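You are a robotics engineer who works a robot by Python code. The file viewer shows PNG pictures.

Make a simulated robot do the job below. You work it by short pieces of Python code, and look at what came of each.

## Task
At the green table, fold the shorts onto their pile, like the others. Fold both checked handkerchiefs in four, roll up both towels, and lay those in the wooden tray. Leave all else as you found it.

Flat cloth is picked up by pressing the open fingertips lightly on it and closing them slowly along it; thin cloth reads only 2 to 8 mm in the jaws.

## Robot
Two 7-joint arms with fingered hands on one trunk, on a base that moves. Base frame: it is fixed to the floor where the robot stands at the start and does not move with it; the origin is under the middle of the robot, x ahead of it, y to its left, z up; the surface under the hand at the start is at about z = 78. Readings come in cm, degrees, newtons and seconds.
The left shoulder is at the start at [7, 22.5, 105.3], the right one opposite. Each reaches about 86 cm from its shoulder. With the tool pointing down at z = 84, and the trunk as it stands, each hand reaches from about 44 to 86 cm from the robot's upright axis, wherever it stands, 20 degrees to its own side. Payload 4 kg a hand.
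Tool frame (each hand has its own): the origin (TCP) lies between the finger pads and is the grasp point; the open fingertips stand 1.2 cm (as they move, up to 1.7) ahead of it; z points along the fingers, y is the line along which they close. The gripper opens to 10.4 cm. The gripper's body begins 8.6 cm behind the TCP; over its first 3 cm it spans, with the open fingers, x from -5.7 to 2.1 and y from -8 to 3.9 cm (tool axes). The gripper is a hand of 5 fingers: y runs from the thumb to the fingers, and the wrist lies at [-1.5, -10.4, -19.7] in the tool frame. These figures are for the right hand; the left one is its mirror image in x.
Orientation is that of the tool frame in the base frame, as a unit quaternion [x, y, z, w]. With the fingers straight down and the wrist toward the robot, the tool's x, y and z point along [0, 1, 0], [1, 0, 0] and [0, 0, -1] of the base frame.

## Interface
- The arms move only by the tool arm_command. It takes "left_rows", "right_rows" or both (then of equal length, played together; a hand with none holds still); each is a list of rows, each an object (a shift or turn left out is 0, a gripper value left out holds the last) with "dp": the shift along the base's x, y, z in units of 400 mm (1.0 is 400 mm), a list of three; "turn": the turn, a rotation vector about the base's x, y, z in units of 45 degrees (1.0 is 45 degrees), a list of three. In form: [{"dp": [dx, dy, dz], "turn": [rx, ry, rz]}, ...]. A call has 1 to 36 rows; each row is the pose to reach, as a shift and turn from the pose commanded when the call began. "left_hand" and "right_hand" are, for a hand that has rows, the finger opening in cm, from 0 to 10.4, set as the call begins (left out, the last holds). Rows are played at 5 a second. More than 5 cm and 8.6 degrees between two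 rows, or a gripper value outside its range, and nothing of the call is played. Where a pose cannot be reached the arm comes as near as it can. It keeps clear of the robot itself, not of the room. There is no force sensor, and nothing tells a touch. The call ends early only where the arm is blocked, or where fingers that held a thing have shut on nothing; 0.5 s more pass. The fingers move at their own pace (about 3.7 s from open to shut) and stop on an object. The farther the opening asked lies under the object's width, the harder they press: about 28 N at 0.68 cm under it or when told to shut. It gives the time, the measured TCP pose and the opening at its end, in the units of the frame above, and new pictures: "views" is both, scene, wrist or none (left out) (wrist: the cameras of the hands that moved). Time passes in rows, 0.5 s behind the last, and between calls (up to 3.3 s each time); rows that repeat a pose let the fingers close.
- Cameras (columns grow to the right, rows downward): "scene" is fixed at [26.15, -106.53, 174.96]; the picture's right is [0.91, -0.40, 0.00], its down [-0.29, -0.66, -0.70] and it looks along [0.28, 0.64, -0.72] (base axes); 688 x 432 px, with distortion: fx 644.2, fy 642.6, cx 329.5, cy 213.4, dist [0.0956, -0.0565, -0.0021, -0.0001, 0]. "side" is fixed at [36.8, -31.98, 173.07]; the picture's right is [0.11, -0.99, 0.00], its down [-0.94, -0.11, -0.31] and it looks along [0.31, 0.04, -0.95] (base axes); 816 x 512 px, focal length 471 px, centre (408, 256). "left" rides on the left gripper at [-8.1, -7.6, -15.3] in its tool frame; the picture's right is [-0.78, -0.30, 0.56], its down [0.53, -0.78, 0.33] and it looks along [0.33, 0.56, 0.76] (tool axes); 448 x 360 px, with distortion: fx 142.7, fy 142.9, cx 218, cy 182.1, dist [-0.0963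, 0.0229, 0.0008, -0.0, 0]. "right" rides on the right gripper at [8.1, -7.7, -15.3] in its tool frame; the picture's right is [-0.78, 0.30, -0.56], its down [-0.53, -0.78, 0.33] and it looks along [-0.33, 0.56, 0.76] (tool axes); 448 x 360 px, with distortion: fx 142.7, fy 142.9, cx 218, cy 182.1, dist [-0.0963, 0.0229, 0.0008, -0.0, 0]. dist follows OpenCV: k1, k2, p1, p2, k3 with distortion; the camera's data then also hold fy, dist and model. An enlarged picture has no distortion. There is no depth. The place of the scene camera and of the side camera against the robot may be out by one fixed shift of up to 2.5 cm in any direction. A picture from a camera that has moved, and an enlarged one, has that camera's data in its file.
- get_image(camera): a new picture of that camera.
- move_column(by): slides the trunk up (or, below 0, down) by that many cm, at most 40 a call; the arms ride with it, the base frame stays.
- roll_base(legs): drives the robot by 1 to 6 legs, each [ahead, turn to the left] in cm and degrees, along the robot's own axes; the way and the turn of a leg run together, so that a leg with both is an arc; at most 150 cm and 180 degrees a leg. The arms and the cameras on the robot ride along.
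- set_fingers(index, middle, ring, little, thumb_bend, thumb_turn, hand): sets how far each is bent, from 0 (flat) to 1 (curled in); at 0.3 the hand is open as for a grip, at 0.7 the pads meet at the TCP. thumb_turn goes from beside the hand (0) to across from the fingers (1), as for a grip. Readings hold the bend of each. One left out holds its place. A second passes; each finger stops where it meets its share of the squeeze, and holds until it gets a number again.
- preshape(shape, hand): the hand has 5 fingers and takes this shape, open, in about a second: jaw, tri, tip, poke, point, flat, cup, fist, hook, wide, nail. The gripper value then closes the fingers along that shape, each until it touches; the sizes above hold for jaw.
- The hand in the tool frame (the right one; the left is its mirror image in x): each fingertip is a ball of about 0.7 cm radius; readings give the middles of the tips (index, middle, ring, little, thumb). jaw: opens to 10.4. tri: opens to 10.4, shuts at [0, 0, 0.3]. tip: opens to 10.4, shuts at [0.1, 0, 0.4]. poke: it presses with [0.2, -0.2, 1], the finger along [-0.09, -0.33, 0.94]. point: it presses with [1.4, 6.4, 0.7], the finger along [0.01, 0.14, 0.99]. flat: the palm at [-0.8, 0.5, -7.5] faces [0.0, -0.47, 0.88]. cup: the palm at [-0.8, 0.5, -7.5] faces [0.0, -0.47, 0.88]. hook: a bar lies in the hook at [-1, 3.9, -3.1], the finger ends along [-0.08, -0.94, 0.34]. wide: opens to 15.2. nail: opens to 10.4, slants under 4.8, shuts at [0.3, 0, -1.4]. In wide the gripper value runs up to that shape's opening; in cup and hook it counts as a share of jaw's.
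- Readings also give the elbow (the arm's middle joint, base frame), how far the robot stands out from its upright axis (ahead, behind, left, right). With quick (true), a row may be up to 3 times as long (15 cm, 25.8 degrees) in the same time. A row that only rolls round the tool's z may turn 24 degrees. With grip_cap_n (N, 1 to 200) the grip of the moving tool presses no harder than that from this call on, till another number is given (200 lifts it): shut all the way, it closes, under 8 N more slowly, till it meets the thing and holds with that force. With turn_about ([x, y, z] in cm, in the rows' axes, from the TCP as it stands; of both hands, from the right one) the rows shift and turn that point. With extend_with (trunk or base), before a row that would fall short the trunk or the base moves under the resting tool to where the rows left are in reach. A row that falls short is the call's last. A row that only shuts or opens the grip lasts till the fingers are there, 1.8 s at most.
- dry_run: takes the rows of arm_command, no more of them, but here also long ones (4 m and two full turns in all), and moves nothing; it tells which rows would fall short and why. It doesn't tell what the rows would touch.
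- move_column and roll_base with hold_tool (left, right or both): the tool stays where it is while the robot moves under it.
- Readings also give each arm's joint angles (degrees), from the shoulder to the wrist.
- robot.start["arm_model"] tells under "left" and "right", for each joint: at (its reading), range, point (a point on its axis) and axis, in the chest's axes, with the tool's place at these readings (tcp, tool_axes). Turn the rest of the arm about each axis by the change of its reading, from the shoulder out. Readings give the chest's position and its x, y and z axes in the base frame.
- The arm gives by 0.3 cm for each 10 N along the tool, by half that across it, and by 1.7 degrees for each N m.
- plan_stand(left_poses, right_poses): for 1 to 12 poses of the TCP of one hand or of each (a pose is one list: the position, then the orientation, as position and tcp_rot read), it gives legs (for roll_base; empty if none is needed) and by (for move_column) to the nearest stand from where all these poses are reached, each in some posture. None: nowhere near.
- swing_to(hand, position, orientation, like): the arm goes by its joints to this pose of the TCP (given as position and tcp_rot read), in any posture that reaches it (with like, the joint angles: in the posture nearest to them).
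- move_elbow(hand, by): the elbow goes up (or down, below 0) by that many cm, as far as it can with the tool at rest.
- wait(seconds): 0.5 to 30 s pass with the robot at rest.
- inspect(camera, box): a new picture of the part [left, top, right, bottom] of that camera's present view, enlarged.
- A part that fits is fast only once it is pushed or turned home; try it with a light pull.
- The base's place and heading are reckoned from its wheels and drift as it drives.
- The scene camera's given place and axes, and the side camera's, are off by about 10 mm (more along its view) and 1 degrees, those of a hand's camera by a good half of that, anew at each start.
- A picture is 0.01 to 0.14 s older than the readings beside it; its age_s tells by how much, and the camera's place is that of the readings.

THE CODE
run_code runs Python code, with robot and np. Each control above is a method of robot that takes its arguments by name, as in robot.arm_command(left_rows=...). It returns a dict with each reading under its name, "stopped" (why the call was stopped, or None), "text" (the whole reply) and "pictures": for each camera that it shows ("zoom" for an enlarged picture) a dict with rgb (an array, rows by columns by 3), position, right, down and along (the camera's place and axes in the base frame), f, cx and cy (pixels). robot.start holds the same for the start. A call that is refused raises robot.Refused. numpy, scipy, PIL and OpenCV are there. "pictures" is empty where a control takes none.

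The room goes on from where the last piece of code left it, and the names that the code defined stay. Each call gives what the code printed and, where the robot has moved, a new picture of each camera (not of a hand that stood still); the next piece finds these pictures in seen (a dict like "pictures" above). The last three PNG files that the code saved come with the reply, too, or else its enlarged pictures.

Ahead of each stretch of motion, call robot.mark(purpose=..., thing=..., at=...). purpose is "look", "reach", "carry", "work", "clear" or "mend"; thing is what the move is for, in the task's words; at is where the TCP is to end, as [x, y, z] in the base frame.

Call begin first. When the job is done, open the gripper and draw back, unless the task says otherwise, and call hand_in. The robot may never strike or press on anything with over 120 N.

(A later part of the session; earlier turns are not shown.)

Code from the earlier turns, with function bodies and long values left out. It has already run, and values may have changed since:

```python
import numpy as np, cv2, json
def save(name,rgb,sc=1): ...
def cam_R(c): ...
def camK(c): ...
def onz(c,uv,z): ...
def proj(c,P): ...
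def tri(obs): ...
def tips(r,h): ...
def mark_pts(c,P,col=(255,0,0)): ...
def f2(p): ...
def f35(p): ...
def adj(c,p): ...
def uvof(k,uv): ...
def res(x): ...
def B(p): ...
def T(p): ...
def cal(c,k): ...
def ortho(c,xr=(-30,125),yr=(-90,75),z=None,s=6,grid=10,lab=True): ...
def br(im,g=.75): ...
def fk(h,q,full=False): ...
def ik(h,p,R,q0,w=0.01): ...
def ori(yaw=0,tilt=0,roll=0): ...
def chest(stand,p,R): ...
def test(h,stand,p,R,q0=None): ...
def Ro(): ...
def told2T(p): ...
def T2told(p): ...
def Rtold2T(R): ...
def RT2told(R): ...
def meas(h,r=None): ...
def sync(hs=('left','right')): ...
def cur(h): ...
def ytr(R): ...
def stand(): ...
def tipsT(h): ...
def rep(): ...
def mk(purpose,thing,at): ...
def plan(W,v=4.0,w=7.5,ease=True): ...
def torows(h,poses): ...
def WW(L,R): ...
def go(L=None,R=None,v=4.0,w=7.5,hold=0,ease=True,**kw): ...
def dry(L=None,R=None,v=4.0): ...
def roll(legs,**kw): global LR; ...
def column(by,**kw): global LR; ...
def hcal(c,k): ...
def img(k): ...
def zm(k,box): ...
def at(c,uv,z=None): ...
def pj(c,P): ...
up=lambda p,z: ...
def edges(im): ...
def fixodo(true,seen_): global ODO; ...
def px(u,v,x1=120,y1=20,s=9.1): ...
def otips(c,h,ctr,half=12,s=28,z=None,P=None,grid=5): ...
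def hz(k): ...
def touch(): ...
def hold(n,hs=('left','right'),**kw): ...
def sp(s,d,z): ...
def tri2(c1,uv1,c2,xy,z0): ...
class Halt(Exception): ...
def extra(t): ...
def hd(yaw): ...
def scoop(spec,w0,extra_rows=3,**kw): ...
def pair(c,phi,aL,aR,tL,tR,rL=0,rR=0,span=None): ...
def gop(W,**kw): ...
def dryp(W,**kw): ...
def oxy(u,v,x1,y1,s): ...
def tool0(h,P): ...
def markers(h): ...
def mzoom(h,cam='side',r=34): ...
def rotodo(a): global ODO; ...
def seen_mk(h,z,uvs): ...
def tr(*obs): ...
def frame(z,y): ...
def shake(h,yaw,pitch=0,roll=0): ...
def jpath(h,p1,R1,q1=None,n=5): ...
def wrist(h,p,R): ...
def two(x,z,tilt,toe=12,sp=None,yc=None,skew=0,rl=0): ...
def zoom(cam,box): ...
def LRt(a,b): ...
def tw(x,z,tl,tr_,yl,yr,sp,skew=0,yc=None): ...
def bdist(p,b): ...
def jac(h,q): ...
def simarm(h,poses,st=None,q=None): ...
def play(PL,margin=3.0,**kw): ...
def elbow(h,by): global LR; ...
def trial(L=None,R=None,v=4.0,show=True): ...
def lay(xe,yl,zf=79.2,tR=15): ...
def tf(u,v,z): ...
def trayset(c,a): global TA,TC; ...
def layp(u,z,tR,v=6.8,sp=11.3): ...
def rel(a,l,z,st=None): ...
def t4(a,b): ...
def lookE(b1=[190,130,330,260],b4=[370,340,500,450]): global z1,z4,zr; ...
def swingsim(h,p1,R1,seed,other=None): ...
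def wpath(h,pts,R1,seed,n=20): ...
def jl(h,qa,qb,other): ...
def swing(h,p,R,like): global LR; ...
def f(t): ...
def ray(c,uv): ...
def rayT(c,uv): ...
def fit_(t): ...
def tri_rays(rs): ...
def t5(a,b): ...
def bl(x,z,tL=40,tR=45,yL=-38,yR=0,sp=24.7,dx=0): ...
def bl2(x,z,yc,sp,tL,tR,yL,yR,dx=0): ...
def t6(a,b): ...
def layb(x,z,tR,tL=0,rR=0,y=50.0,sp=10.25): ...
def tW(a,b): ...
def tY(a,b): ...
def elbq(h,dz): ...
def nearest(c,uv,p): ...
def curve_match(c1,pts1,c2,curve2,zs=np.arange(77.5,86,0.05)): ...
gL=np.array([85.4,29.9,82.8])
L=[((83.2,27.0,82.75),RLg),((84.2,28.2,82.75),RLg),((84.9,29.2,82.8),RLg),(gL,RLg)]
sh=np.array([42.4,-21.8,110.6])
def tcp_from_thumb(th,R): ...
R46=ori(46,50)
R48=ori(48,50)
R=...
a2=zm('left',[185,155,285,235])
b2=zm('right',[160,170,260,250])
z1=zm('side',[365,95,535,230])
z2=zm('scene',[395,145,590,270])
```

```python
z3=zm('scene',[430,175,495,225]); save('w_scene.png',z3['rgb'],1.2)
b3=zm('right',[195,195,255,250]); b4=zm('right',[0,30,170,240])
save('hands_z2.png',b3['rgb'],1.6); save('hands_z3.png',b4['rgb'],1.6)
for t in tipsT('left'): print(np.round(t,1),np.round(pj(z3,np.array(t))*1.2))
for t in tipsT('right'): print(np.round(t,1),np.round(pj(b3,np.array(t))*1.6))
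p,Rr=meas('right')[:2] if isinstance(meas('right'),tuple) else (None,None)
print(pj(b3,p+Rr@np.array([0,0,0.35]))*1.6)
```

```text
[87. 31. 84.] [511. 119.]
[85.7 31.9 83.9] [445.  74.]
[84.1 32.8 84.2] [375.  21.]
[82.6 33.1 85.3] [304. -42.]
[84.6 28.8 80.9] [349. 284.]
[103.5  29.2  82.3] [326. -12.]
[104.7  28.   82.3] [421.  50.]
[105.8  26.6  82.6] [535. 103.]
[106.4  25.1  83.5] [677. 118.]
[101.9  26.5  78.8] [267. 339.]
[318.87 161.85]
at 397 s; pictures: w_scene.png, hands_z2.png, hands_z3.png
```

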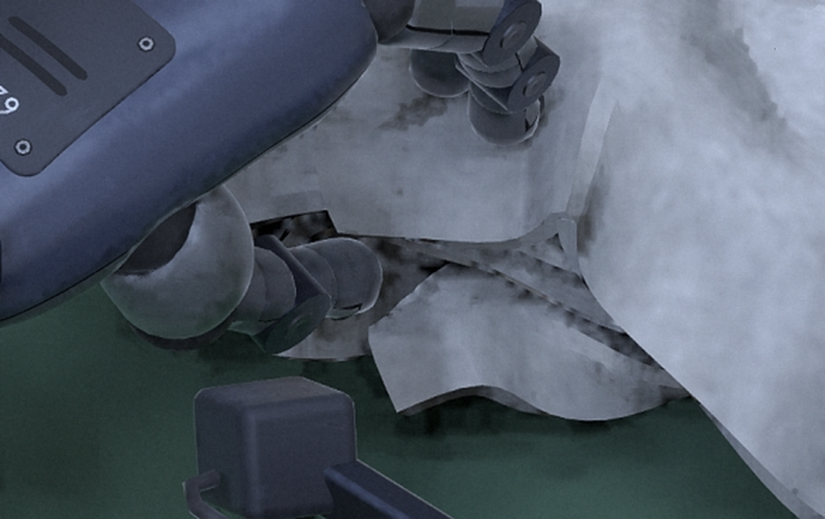

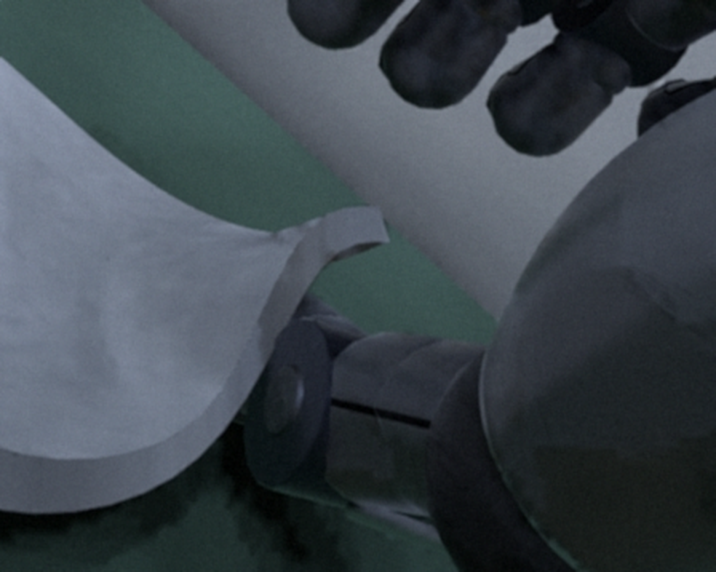

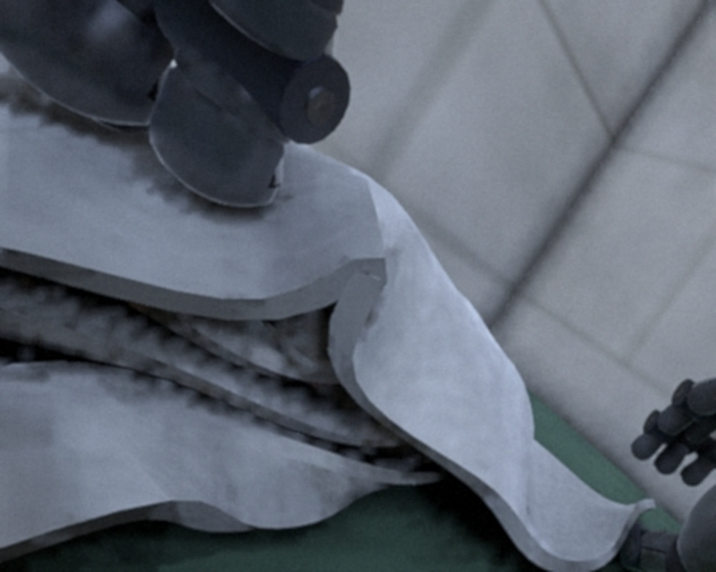

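```python
pL,RLm=meas('left'); pR,RRm=meas('right')
for z in (81.5,82,82.5):
    for uv in [(329,212),(335,234),(430,243),(520,240),(565,218)]:
        q=at(z3,np.array(uv)/1.2,z); q=np.array([q[0],q[1],z]); print(z,uv,np.round(q,1),np.round(RLm.T@(q-pL),1))
o,d=rayT(b3,np.array([386,222])/1.6)
for t in (17,18,19,20,21):
    q=o+t*d/np.linalg.norm(d); print(t,np.round(q,1),np.round(RRm.T@(q-pR),1),np.round(pj(z1,q)))
cvs=[((x-627)/1.4,y/1.4) for x,y in [(1052,285),(1020,290),(995,320),(970,370),(940,415),(900,440),(850,445),(790,425),(740,370),(700,310)]]
_=curve_match(z1,[(533,160),(530,180),(522,205),(510,225),(495,243)],b2,cvs)
cvs2=[((x-627)/1.4,y/1.4) for x,y in [(1050,278),(1020,281),(985,292),(940,280),(890,250),(840,208),(790,163),(755,132)]]
_=curve_match(z1,[(536,129),(520,117),(500,102),(480,90)],b2,cvs2)
```

```text
81.5 (329, 212) [84.  30.1 81.5] [ 1.3 -1.4  0.3]
81.5 (335, 234) [84.1 29.5 81.5] [ 0.8 -1.6  0.1]
81.5 (430, 243) [86.  29.7 81.5] [-0.5 -0.7  1. ]
81.5 (520, 240) [87.7 30.2 81.5] [-1.5  0.4  2. ]
81.5 (565, 218) [88.5 31.1 81.5] [-1.6  1.2  2.9]
82 (329, 212) [84.  29.5 82. ] [ 1.  -1.3 -0.3]
82 (335, 234) [84.1 28.9 82. ] [ 0.4 -1.6 -0.6]
82 (430, 243) [86.  29.2 82. ] [-0.9 -0.6  0.4]
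82 (520, 240) [87.7 29.7 82. ] [-1.9  0.4  1.4]
82 (565, 218) [88.5 30.5 82. ] [-2.   1.2  2.2]
82.5 (329, 212) [84.  29.  82.5] [ 0.6 -1.3 -1. ]
82.5 (335, 234) [84.1 28.4 82.5] [ 0.1 -1.5 -1.2]
82.5 (430, 243) [86.  28.7 82.5] [-1.2 -0.6 -0.3]
82.5 (520, 240) [87.7 29.2 82.5] [-2.2  0.5  0.7]
82.5 (565, 218) [88.4 30.  82.5] [-2.3  1.3  1.5]
17 [101.7  26.1  80.8] [-0.2 -1.  -1.2] [548. 164.]
18 [102.7  26.4  80.6] [-0.7 -0.6 -0.5] [554. 154.]
19 [103.6  26.7  80.4] [-1.2 -0.3  0.3] [561. 143.]
20 [104.5  27.   80.2] [-1.7  0.1  1.1] [567. 133.]
21 [105.5  27.3  80. ] [-2.2  0.5  1.9] [573. 123.]
(533, 160) [101.56  27.09  80.4 ] 19.6
(530, 180) [100.2   26.19  80.75] 4.2
(522, 205) [98.14 25.15 81.55] 0.5
(510, 225) [97.14 25.03 80.65] 0.3
(495, 243) [96.77 25.52 78.5 ] 0.5
(536, 129) [104.39  29.    78.65] 0.2
(520, 117) [104.6   30.42  78.25] 0.5
(500, 102) [104.67  32.1   78.05] 0.5
(480, 90) [104.48  33.6   78.  ] 0.6
at 397 s; pictures: none, as the robot has not moved
```

```python
hold(6,lh=0,rh=0,margin=2)
rep()
z3=zm('scene',[430,175,495,225]); save('w_scene.png',z3['rgb'],1.2)
b3=zm('right',[185,185,265,250]); save('hands_z2.png',b3['rgb'],1.6)
```

```text
left [85.42 29.86 82.69] ytr [51.8 44.7  0.1] err [ 0.02 -0.04 -0.11] w 0.0 q [ 65.   7. -93.  75. -14. -94. 103.] elb [48. 34. 97.]
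right [102.69  27.46  80.83] ytr [47.8 49.9 -0.1] err [-0.02  0.06 -0.12] w 0.0 q [ 50.  -0. -24.  37. -49.   8.  67.] elb [66. -9. 91.]
stand [ 26.19  -4.68  26.25 110.71] t 399.8 stopped: None
at 400 s; pictures: scene, right, left, side, w_scene.png, hands_z2.png
```

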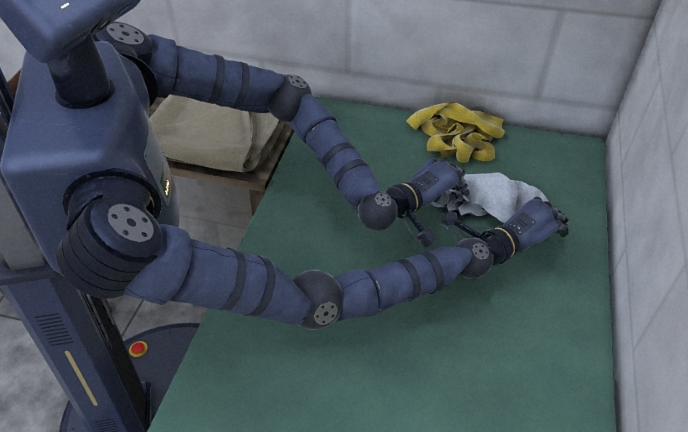

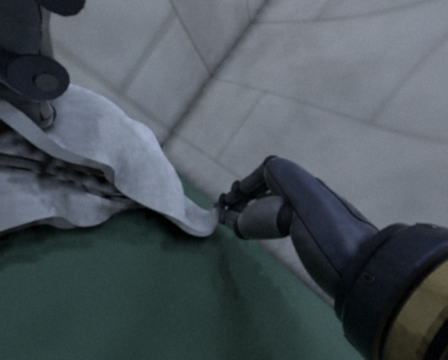

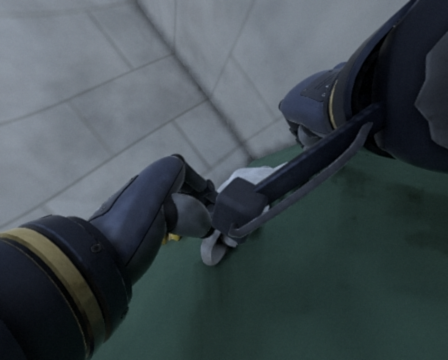

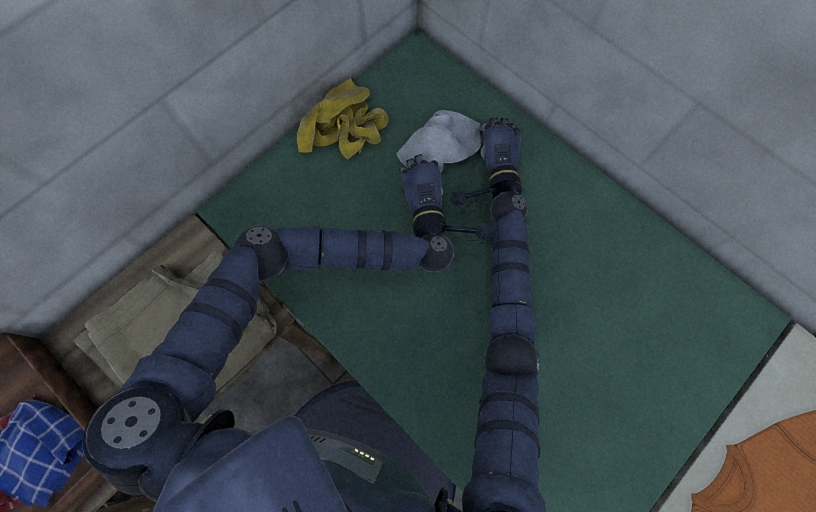

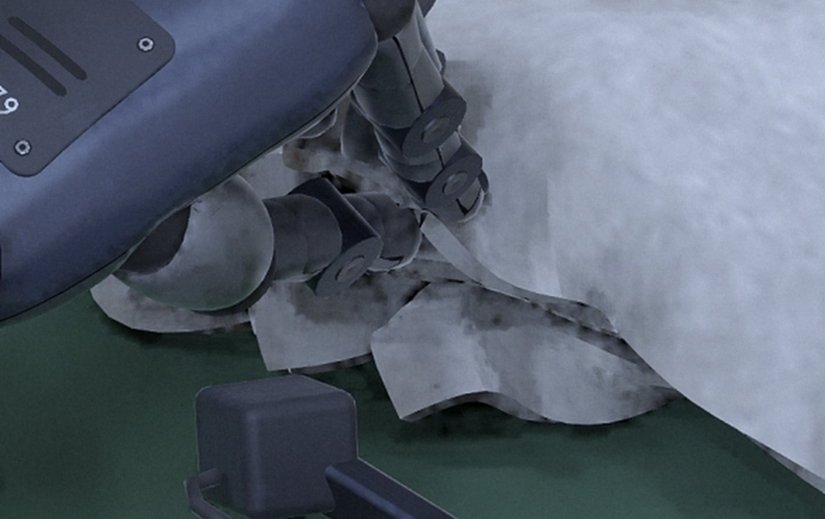

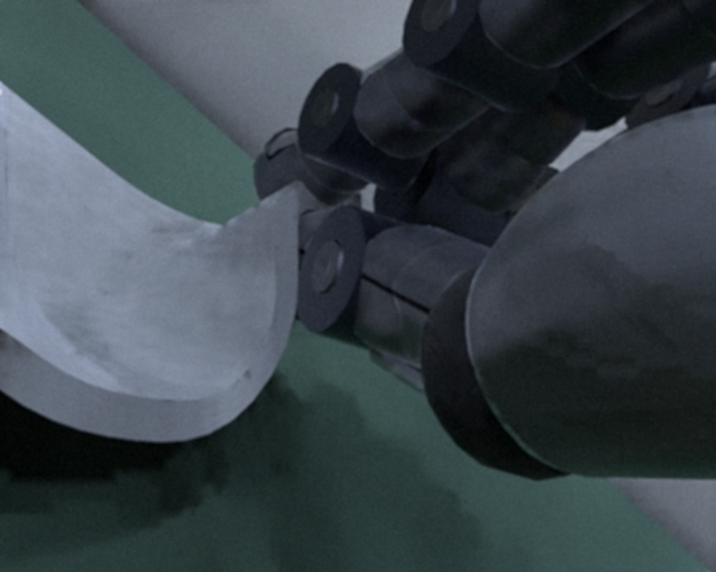

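```python
W=[pair((92.5,26.5,89),79,-31,-29,43,46,span=18.2),
   pair((85,21.5,104),58,-25,-5,40,42,span=19.3),
   pair(rel(45,0,123),26.25,-18,18,40,40,span=19.8)]
print(rel(45,0,123))
trial([w[0] for w in W],[w[1] for w in W])
for k in range(3):
    trial([w[0] for w in W[:k+1]],[w[1] for w in W[:k+1]])
```

```text
[ 66.55  15.22 123.  ]
18 rows: every row is in reach
    left [102.  27. -62. 114.  42. -84.  63.] [ 43.  43. 118.] (np.float64(6.6), 'wrist/green', 0)
    right [ 124.   24.  -60.  138.   66. -106.   92.] [ 70. -21. 129.] (np.float64(3.2), 'wrist/green', 0)
6 rows: every row is in reach
    left [ 73.   4. -88.  56.  -6. -74.  96.] [ 51.  33. 101.] (np.float64(6.9), 'wrist/green', 0)
    right [ 60.  42. -77.  99. -16. -32.  86.] [ 72. -30.  98.] (np.float64(3.4), 'wrist/green', 0)
11 rows: every row is in reach
    left [ 85.  16. -81.  86.  10. -78.  79.] [ 48.  39. 108.] (np.float64(6.6), 'wrist/green', 0)
    right [ 83.  53. -80. 129.  19. -51.  73.] [ 73. -35. 108.] (np.float64(3.2), 'wrist/green', 0)
18 rows: every row is in reach
    left [102.  27. -62. 114.  42. -84.  63.] [ 43.  43. 118.] (np.float64(6.6), 'wrist/green', 0)
    right [ 124.   24.  -60.  138.   66. -106.   92.] [ 70. -21. 129.] (np.float64(3.2), 'wrist/green', 0)
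at 400 s; pictures: scene, side
```

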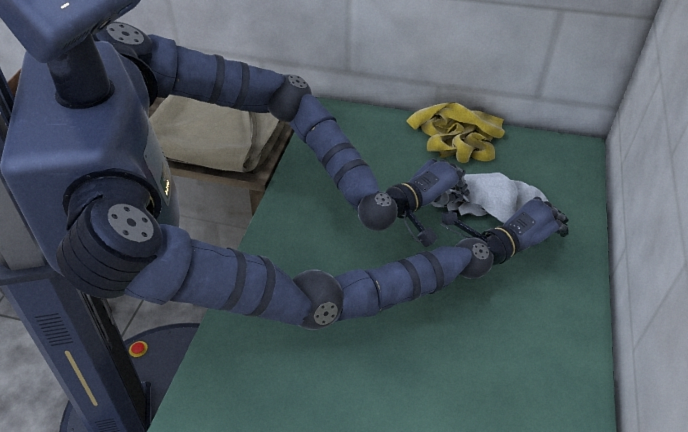

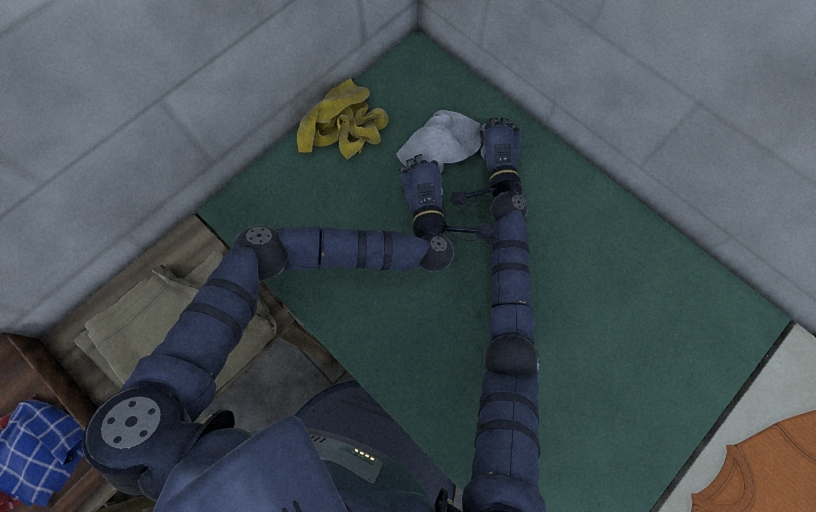

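```python
mk('carry','white towel',W[2][0][0])
gop(W[:2],v=3.5,margin=2)
rep()
z2=zm('scene',[330,60,590,260]); save('w_scene.png',z2['rgb'],1.2)
```

```text
left [ 90.13  29.64 103.92] ytr [33.4 40.   0.1] err [ 0.01 -0.04 -0.08] w 0.0 q [ 86.  16. -81.  86.  10. -79.  80.] elb [ 48.  39. 109.]
right [ 79.78  13.3  103.84] ytr [52.9 41.8 -0. ] err [-0.11 -0.01 -0.16] w 0.0 q [ 75.  52. -71. 129.  20. -53.  66.] elb [ 72. -34. 106.]
stand [ 26.22  -4.71  26.25 110.6 ] t 402.7 stopped: None
at 403 s; pictures: scene, right, left, side, w_scene.png
```

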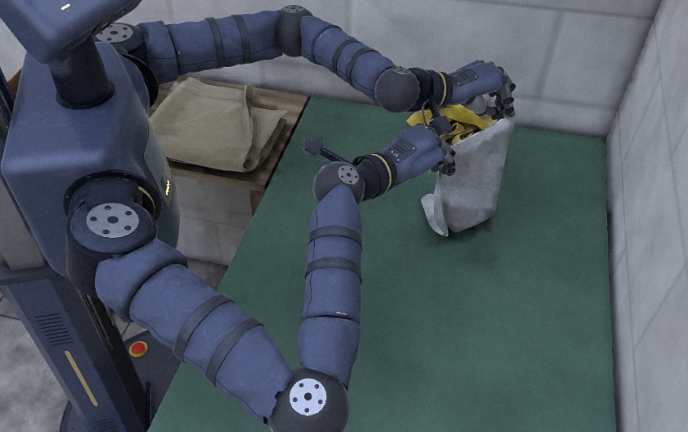

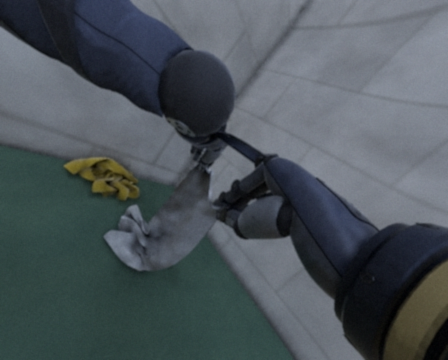

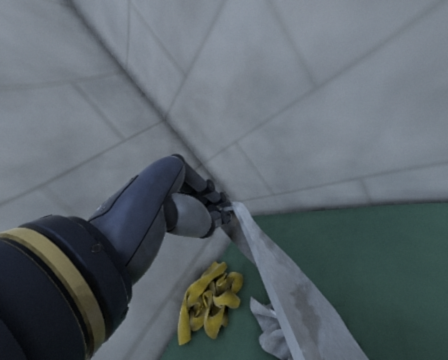

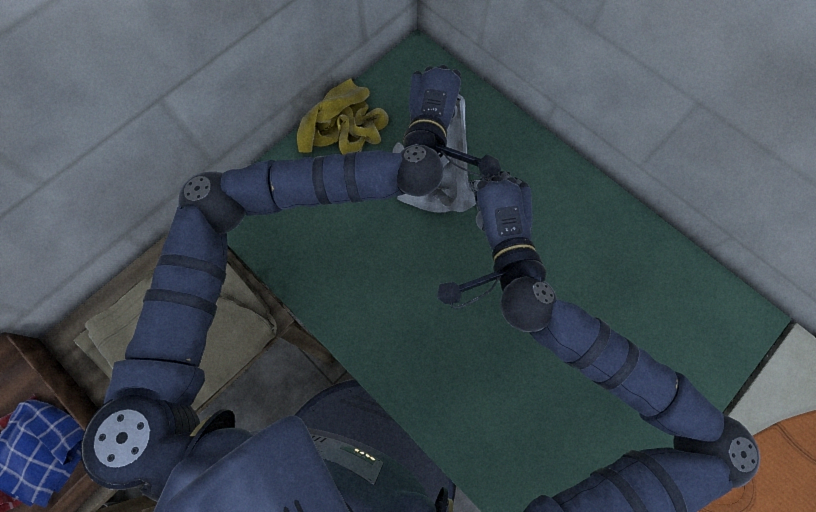

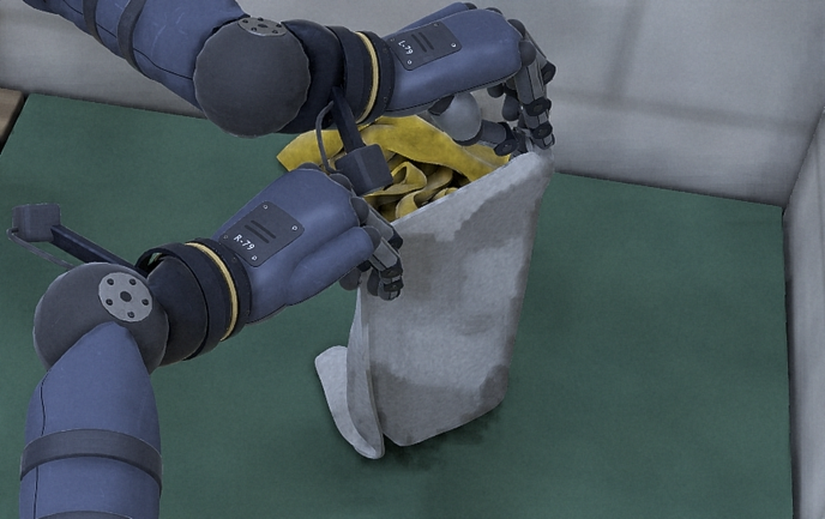

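```python
W3=pair(rel(45,0,123),26.25,-18,18,40,40,span=19.4)
gop([W3],v=3.5,margin=2)
rep()
z2=zm('scene',[230,0,490,280]); save('w_scene.png',z2['rgb'],1.4)
```

```text
elbow right off forecast by [-2.2 -4.9  4.3]
left [ 75.19  19.42 123.  ] ytr [ 8.2 40.2  0.1] err [-0.08 -0.06 -0.  ] w 0.0 q [102.  27. -62. 114.  42. -85.  63.] elb [ 43.  43. 118.]
right [ 57.88  10.96 122.85] ytr [44.3 40.  -0.1] err [ 0.01  0.06 -0.15] w 0.0 q [ 126.   25.  -63.  138.   66. -103.   93.] elb [ 70. -22. 130.]
stand [ 26.2   -4.69  26.25 110.66] t 407.2 stopped: None
at 407 s; pictures: scene, right, left, side, w_scene.png
```

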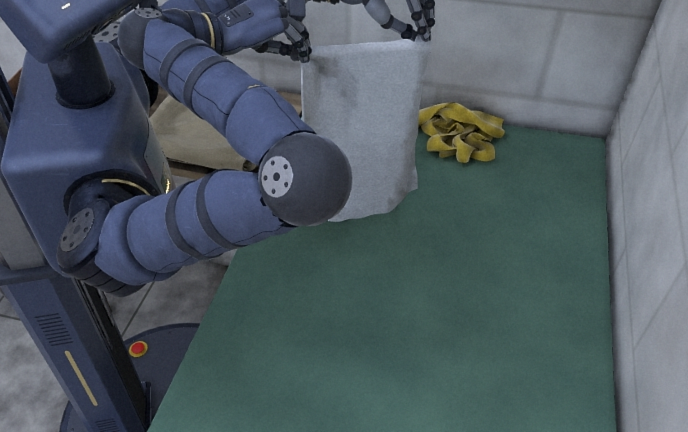

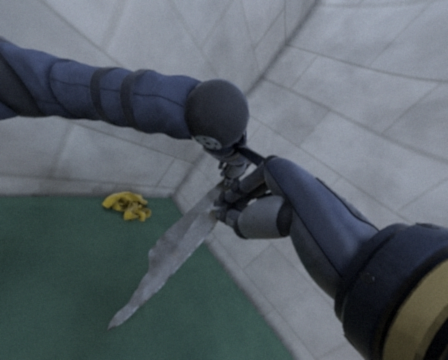

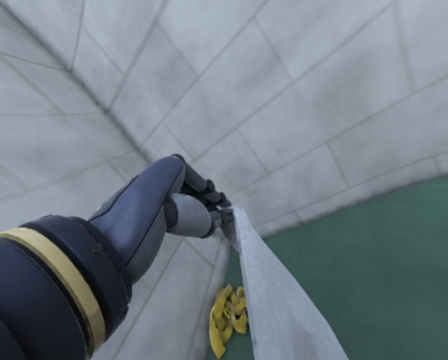

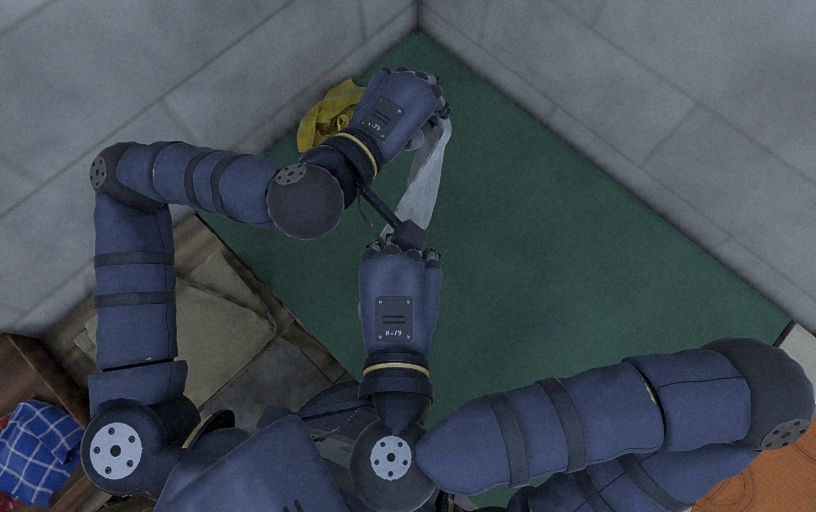

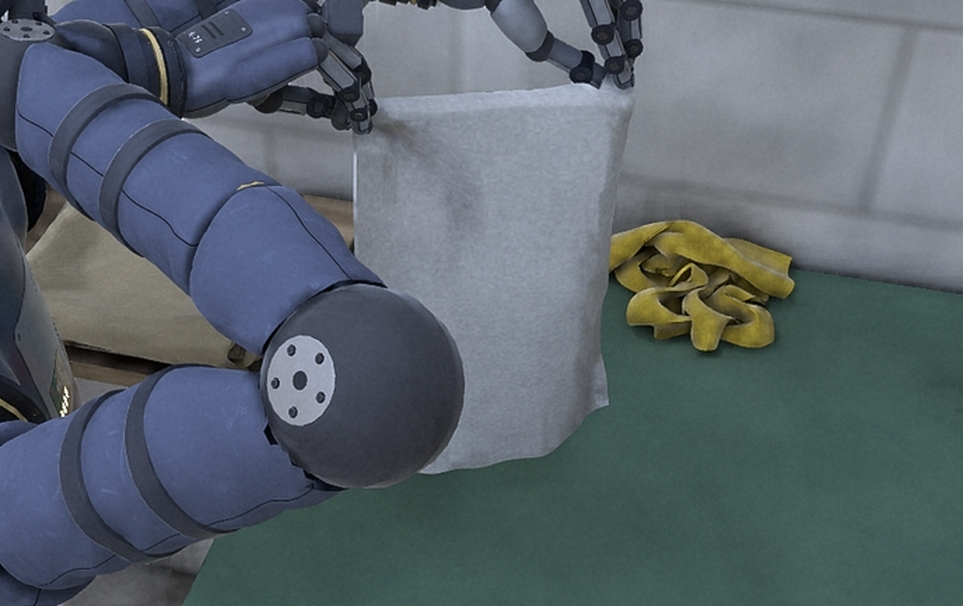

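```python
b=zm('right',[80,170,280,340]); save('r_z.png',b['rgb'],2)
pL,_=meas('left'); pR,_=meas('right')
def onplane(c,uv,p0,n):
    o,d=rayT(c,uv); t=((np.array(p0)-o)@n)/(d@n); return o+t*d
n=np.array([-np.sin(np.radians(26.25)),np.cos(np.radians(26.25)),0])
for uv in [(608,404),(560,448),(500,463),(425,473),(633,92),(372,100),(355,140),(500,92)]:
    print(uv,np.round(onplane(z2,np.array(uv)/1.4,pL,n),1))
```

```text
(608, 404) [77.2 20.4 91.2]
(560, 448) [73.7 18.7 86.5]
(500, 463) [68.8 16.3 85.8]
(425, 473) [62.8 13.3 85.9]
(633, 92) [ 76.1  19.9 121.7]
(372, 100) [ 59.5  11.7 123.3]
(355, 140) [ 58.4  11.1 120.3]
(500, 92) [ 67.5  15.6 122.8]
at 410 s; pictures: r_z.png
```

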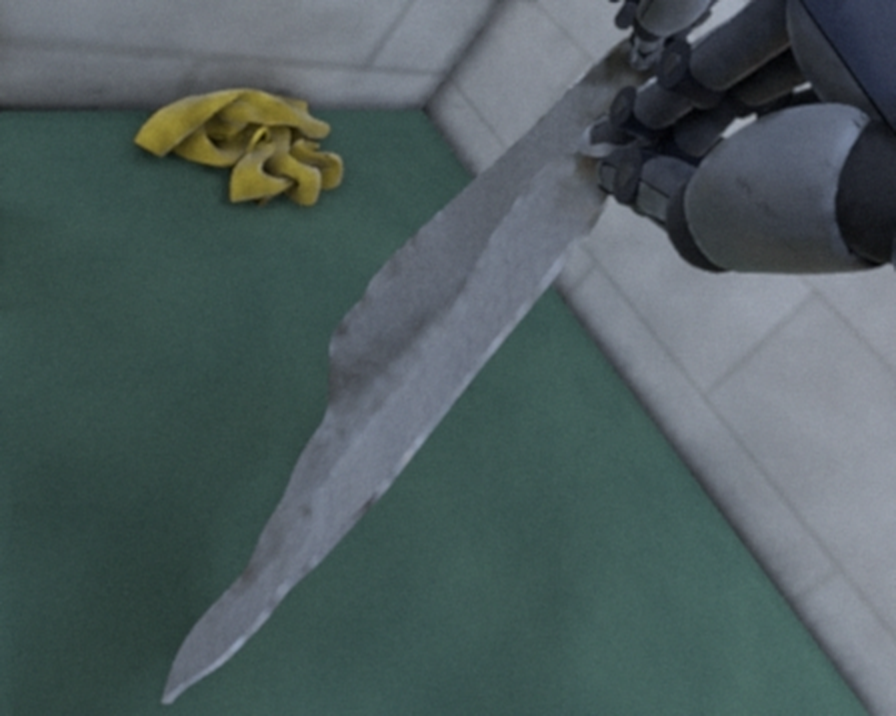

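```python
H0=26.25; ST0=stand().copy(); ST0[2]=H0
def loc(a,l,z): return rel(a,l,z,ST0)
def unloc(p):
    d=np.array(p,float)[:2]-ST0[:2]; return np.array([d@hd(H0)[:2],d@hd(H0+90)[:2],p[2]])
def two(a,l,z,tilt,span,yaw=18,roll=0,line=0):
    c=loc(a,l,z); d=hd(H0+90+line)*span/2
    return (c+d,ori(H0+line-yaw,tilt,roll)),(c-d,ori(H0+line+yaw,tilt,-roll))
def mixed(a,l,z,tilt,span,line,yL,yR):
    c=loc(a,l,z); d=hd(H0+90+line)*span/2
    return (c+d,ori(H0+yL,tilt)),(c-d,ori(H0+yR,tilt))
W=[mixed(44.5,-1,122,40,19.3,-60,-20,19),mixed(43,-2,120.5,40,19.3,-30,-22,21),two(41,-3,118,40,19.3,22),
   two(44,-3,115.3,40,19.3,22),two(52,-3,111,38,19.3,20),two(71,-3,93,32,19.3,16),two(79,-3,86,30,19.3,14)]
for k in (3,5,7): trial([w[0] for w in W[:k]],[w[1] for w in W[:k]],v=3)
```

```text
8 rows: left hand would fall short: row 8 (row 8: joint 4 at its end (1 is at the shoulder); short by 0.8 cm and 0.0 degrees; the last pose is in reach with the trunk moved by -5.0 cm; with extend_with the robot looks for a place from whi
    left [100.  43. -53. 144.  54. -93.  74.] [ 35.  48. 116.] (np.float64(5.2), 'elbow/wallL', 5)
    right [104.  63. -56. 144.  63. -77.  68.] [ 69. -40. 116.] (np.float64(29.9), 'upper/green', 7)
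12 rows: left hand would fall short: row 7, 8 (row 7: joint 4 at its end (1 is at the shoulder); short by 0.8 cm and 0.0 degrees; another posture of the arm reaches the last pose; with extend_with the robot looks for a place from which the
    left [ 86.  44. -64. 133.  35. -77.  67.] [ 35.  49. 110.] (np.float64(4.7), 'elbow/wallL', 9)
    right [ 89.  59. -67. 135.  41. -66.  65.] [ 71. -38. 111.] (np.float64(26.5), 'elbow/green', 11)
24 rows: left hand would fall short: row 7, 8 (row 7: joint 4 at its end (1 is at the shoulder); short by 0.8 cm and 0.0 degrees; another posture of the arm reaches the last pose; with extend_with the robot looks for a place from which the
    left [ 70.  20. -77.  64.  19. -34.  58.] [ 45.  40. 100.] (np.float64(4.8), 'elbow/wallL', 9)
    right [ 72.  28. -81.  67.  24. -29.  58.] [ 74. -21. 102.] (np.float64(14.4), 'cam/green', 23)
at 410 s; pictures: scene, side
```

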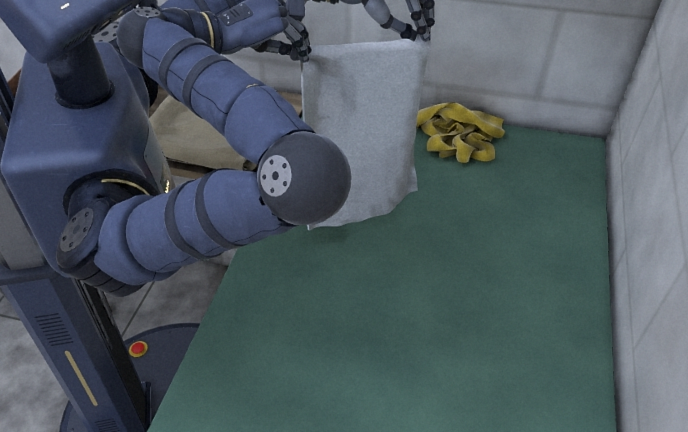

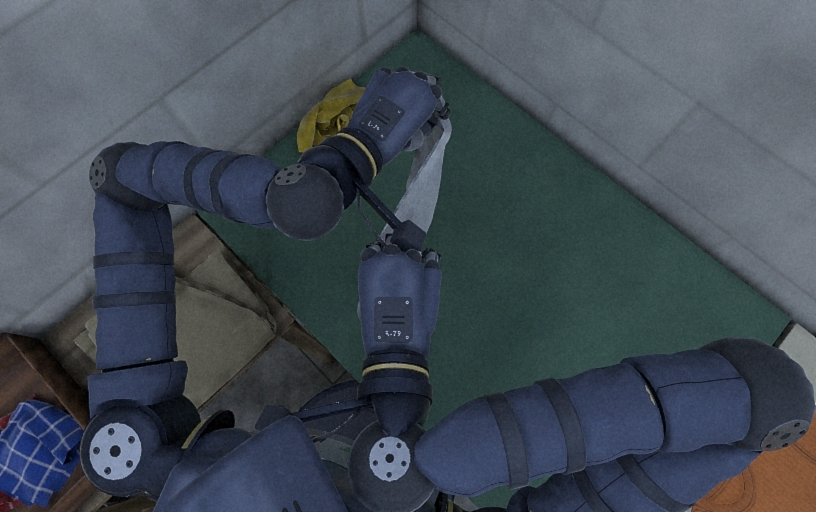

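```python
z2=zm('scene',[280,20,450,250]); save('w_scene.png',z2['rgb'],1.3)
b=zm('right',[80,170,280,340]); save('r_z.png',b['rgb'],1.5)
W=[mixed(44.5,-1,122,36,19.3,-60,-19,18),mixed(43,-2,120.5,31,19.3,-30,-19,19),two(41.5,-3,118.5,28,19.3,18),
   two(44.5,-3,115.5,28,19.3,18),two(52,-3,111,28,19.3,18),two(71,-3,93,30,19.3,16),two(79,-3,86,30,19.3,14)]
for k in (3,7): trial([w[0] for w in W[:k]],[w[1] for w in W[:k]],v=3)
```

```text
8 rows: every row is in reach
    left [ 105.   37.  -53.  135.   66. -101.   72.] [ 38.  47. 119.] (np.float64(6.7), 'elbow/wallL', 5)
    right [110.  54. -57. 138.  74. -89.  66.] [ 71. -36. 119.] (np.float64(31.8), 'upper/green', 7)
24 rows: every row is in reach
    left [ 69.  20. -76.  64.  19. -34.  57.] [ 45.  40. 100.] (np.float64(5.8), 'elbow/wallL', 10)
    right [ 71.  28. -79.  67.  24. -29.  56.] [ 74. -21. 101.] (np.float64(14.4), 'cam/green', 23)
at 410 s; pictures: scene, side, w_scene.png, r_z.png
```

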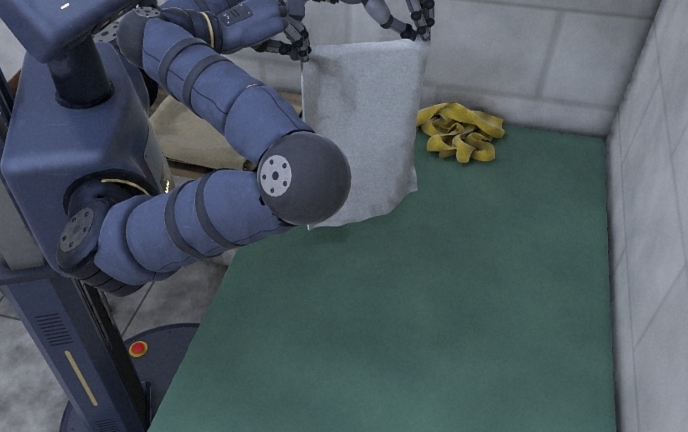

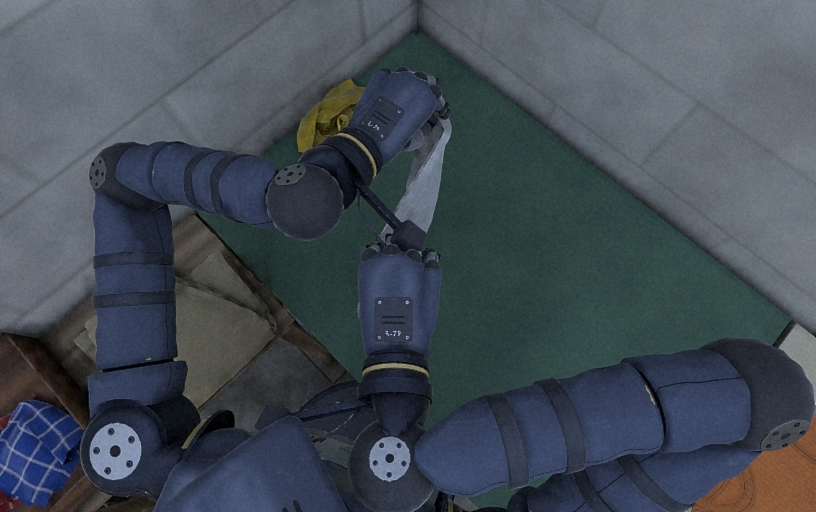

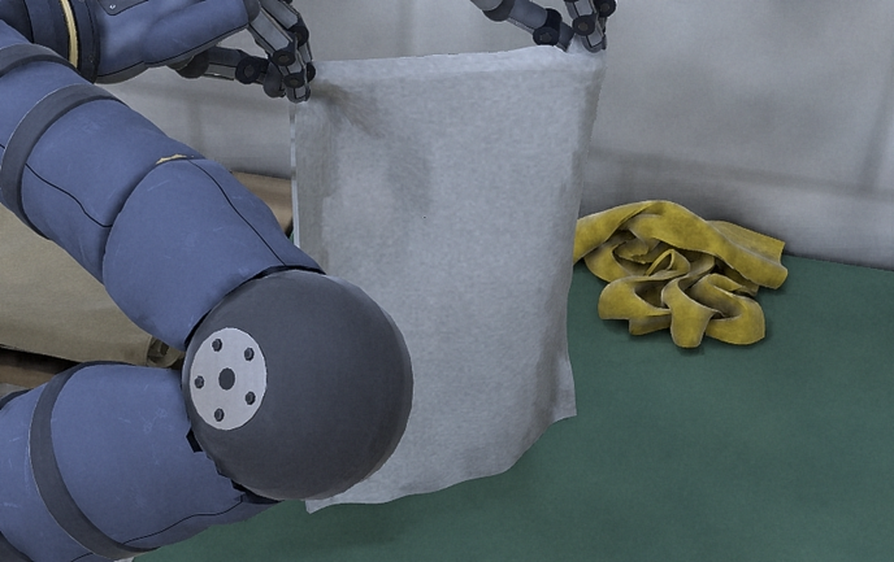

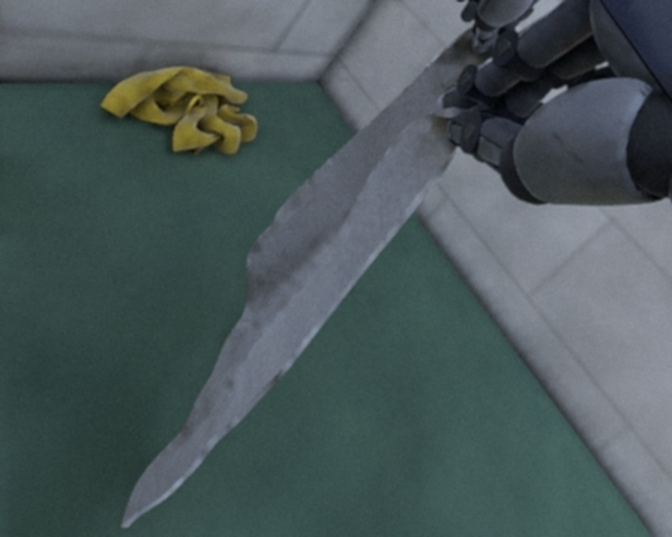

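```python
c1=tr((z2,np.array((308,512))/1.3),(b,np.array((123,527))/1.5))
c2=tr((z2,np.array((576,415))/1.3),(b,np.array((248,258))/1.5))
print(np.linalg.norm(c1-c2))
```

```text
[58.66 10.76 84.65] [0.17 0.17]
[76.21 25.6  84.29] [0.96 0.96]
22.981351774855906
at 410 s; pictures: none, as the robot has not moved
```

```python
W=[mixed(44.5,-1,122.3,36,19.4,-60,-19,18),mixed(43,-2,121,31,19.4,-30,-19,19),two(41.5,-3,119.5,28,19.4,18),
   two(44.5,-3,116.8,28,19.4,18),two(52.5,-3,112,28,19.4,18),two(72.5,-3,94,30,19.4,16),two(81,-3,86,30,19.4,14)]
mk('work','white towel',W[-1][0][0])
gop(W,v=[2.2,2.2,1.8,1.8,2.4,2.8,2.2])
rep()
s=img('side'); save('o.png',ortho(s,xr=(45,115),yr=(-15,60),s=10),1)
z2=zm('scene',[290,120,600,330]); save('w_scene.png',z2['rgb'],1.4)
```

```text
left [95.92 37.12 85.91] ytr [12.  30.2 -0. ] err [ 0.04 -0.03 -0.09] w 0.0 q [ 71.  17. -77.  56.  22. -30.  54.] elb [ 46.  39. 101.]
right [104.41  19.78  85.9 ] ytr [40.4 29.8 -0. ] err [-0.06  0.03 -0.1 ] w 0.0 q [ 73.  24. -81.  59.  28. -26.  52.] elb [ 74. -19. 102.]
stand [ 26.19  -4.7   26.25 110.73] t 417.1 stopped: None
at 417 s; pictures: scene, right, left, side, o.png, w_scene.png
```

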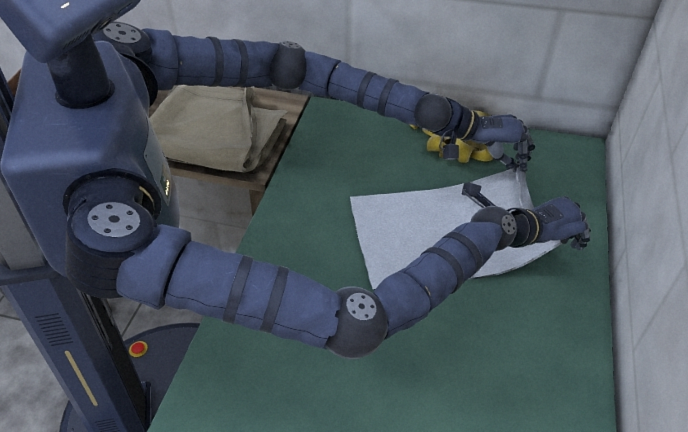

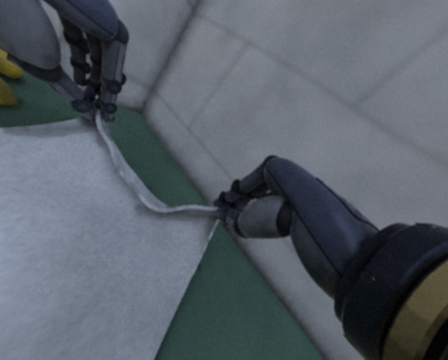

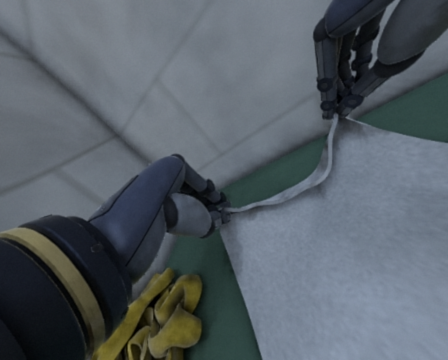

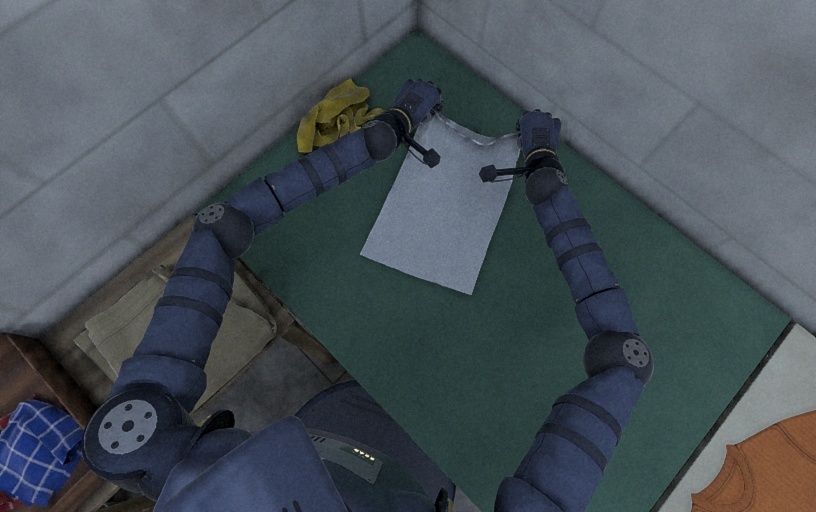

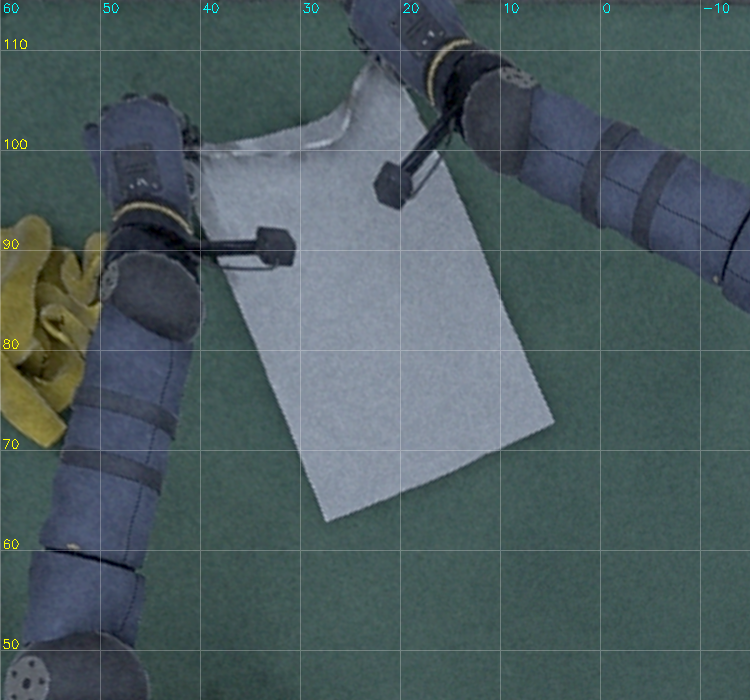

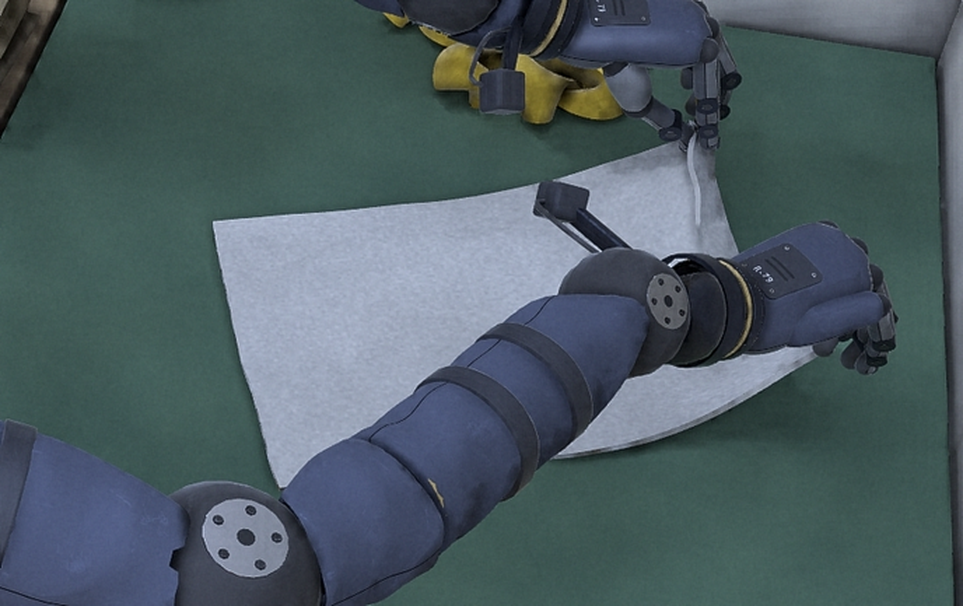

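```python
fa=zm('scene',[470,105,550,185]); save('fa.png',fa['rgb'],1.5)
fb=zm('right',[0,0,190,150]); save('fb.png',fb['rgb'],1.8)
fc=zm('left',[140,130,270,250]); save('fc.png',fc['rgb'],1.8)
```

```text
at 417 s; pictures: fa.png, fb.png, fc.png
```

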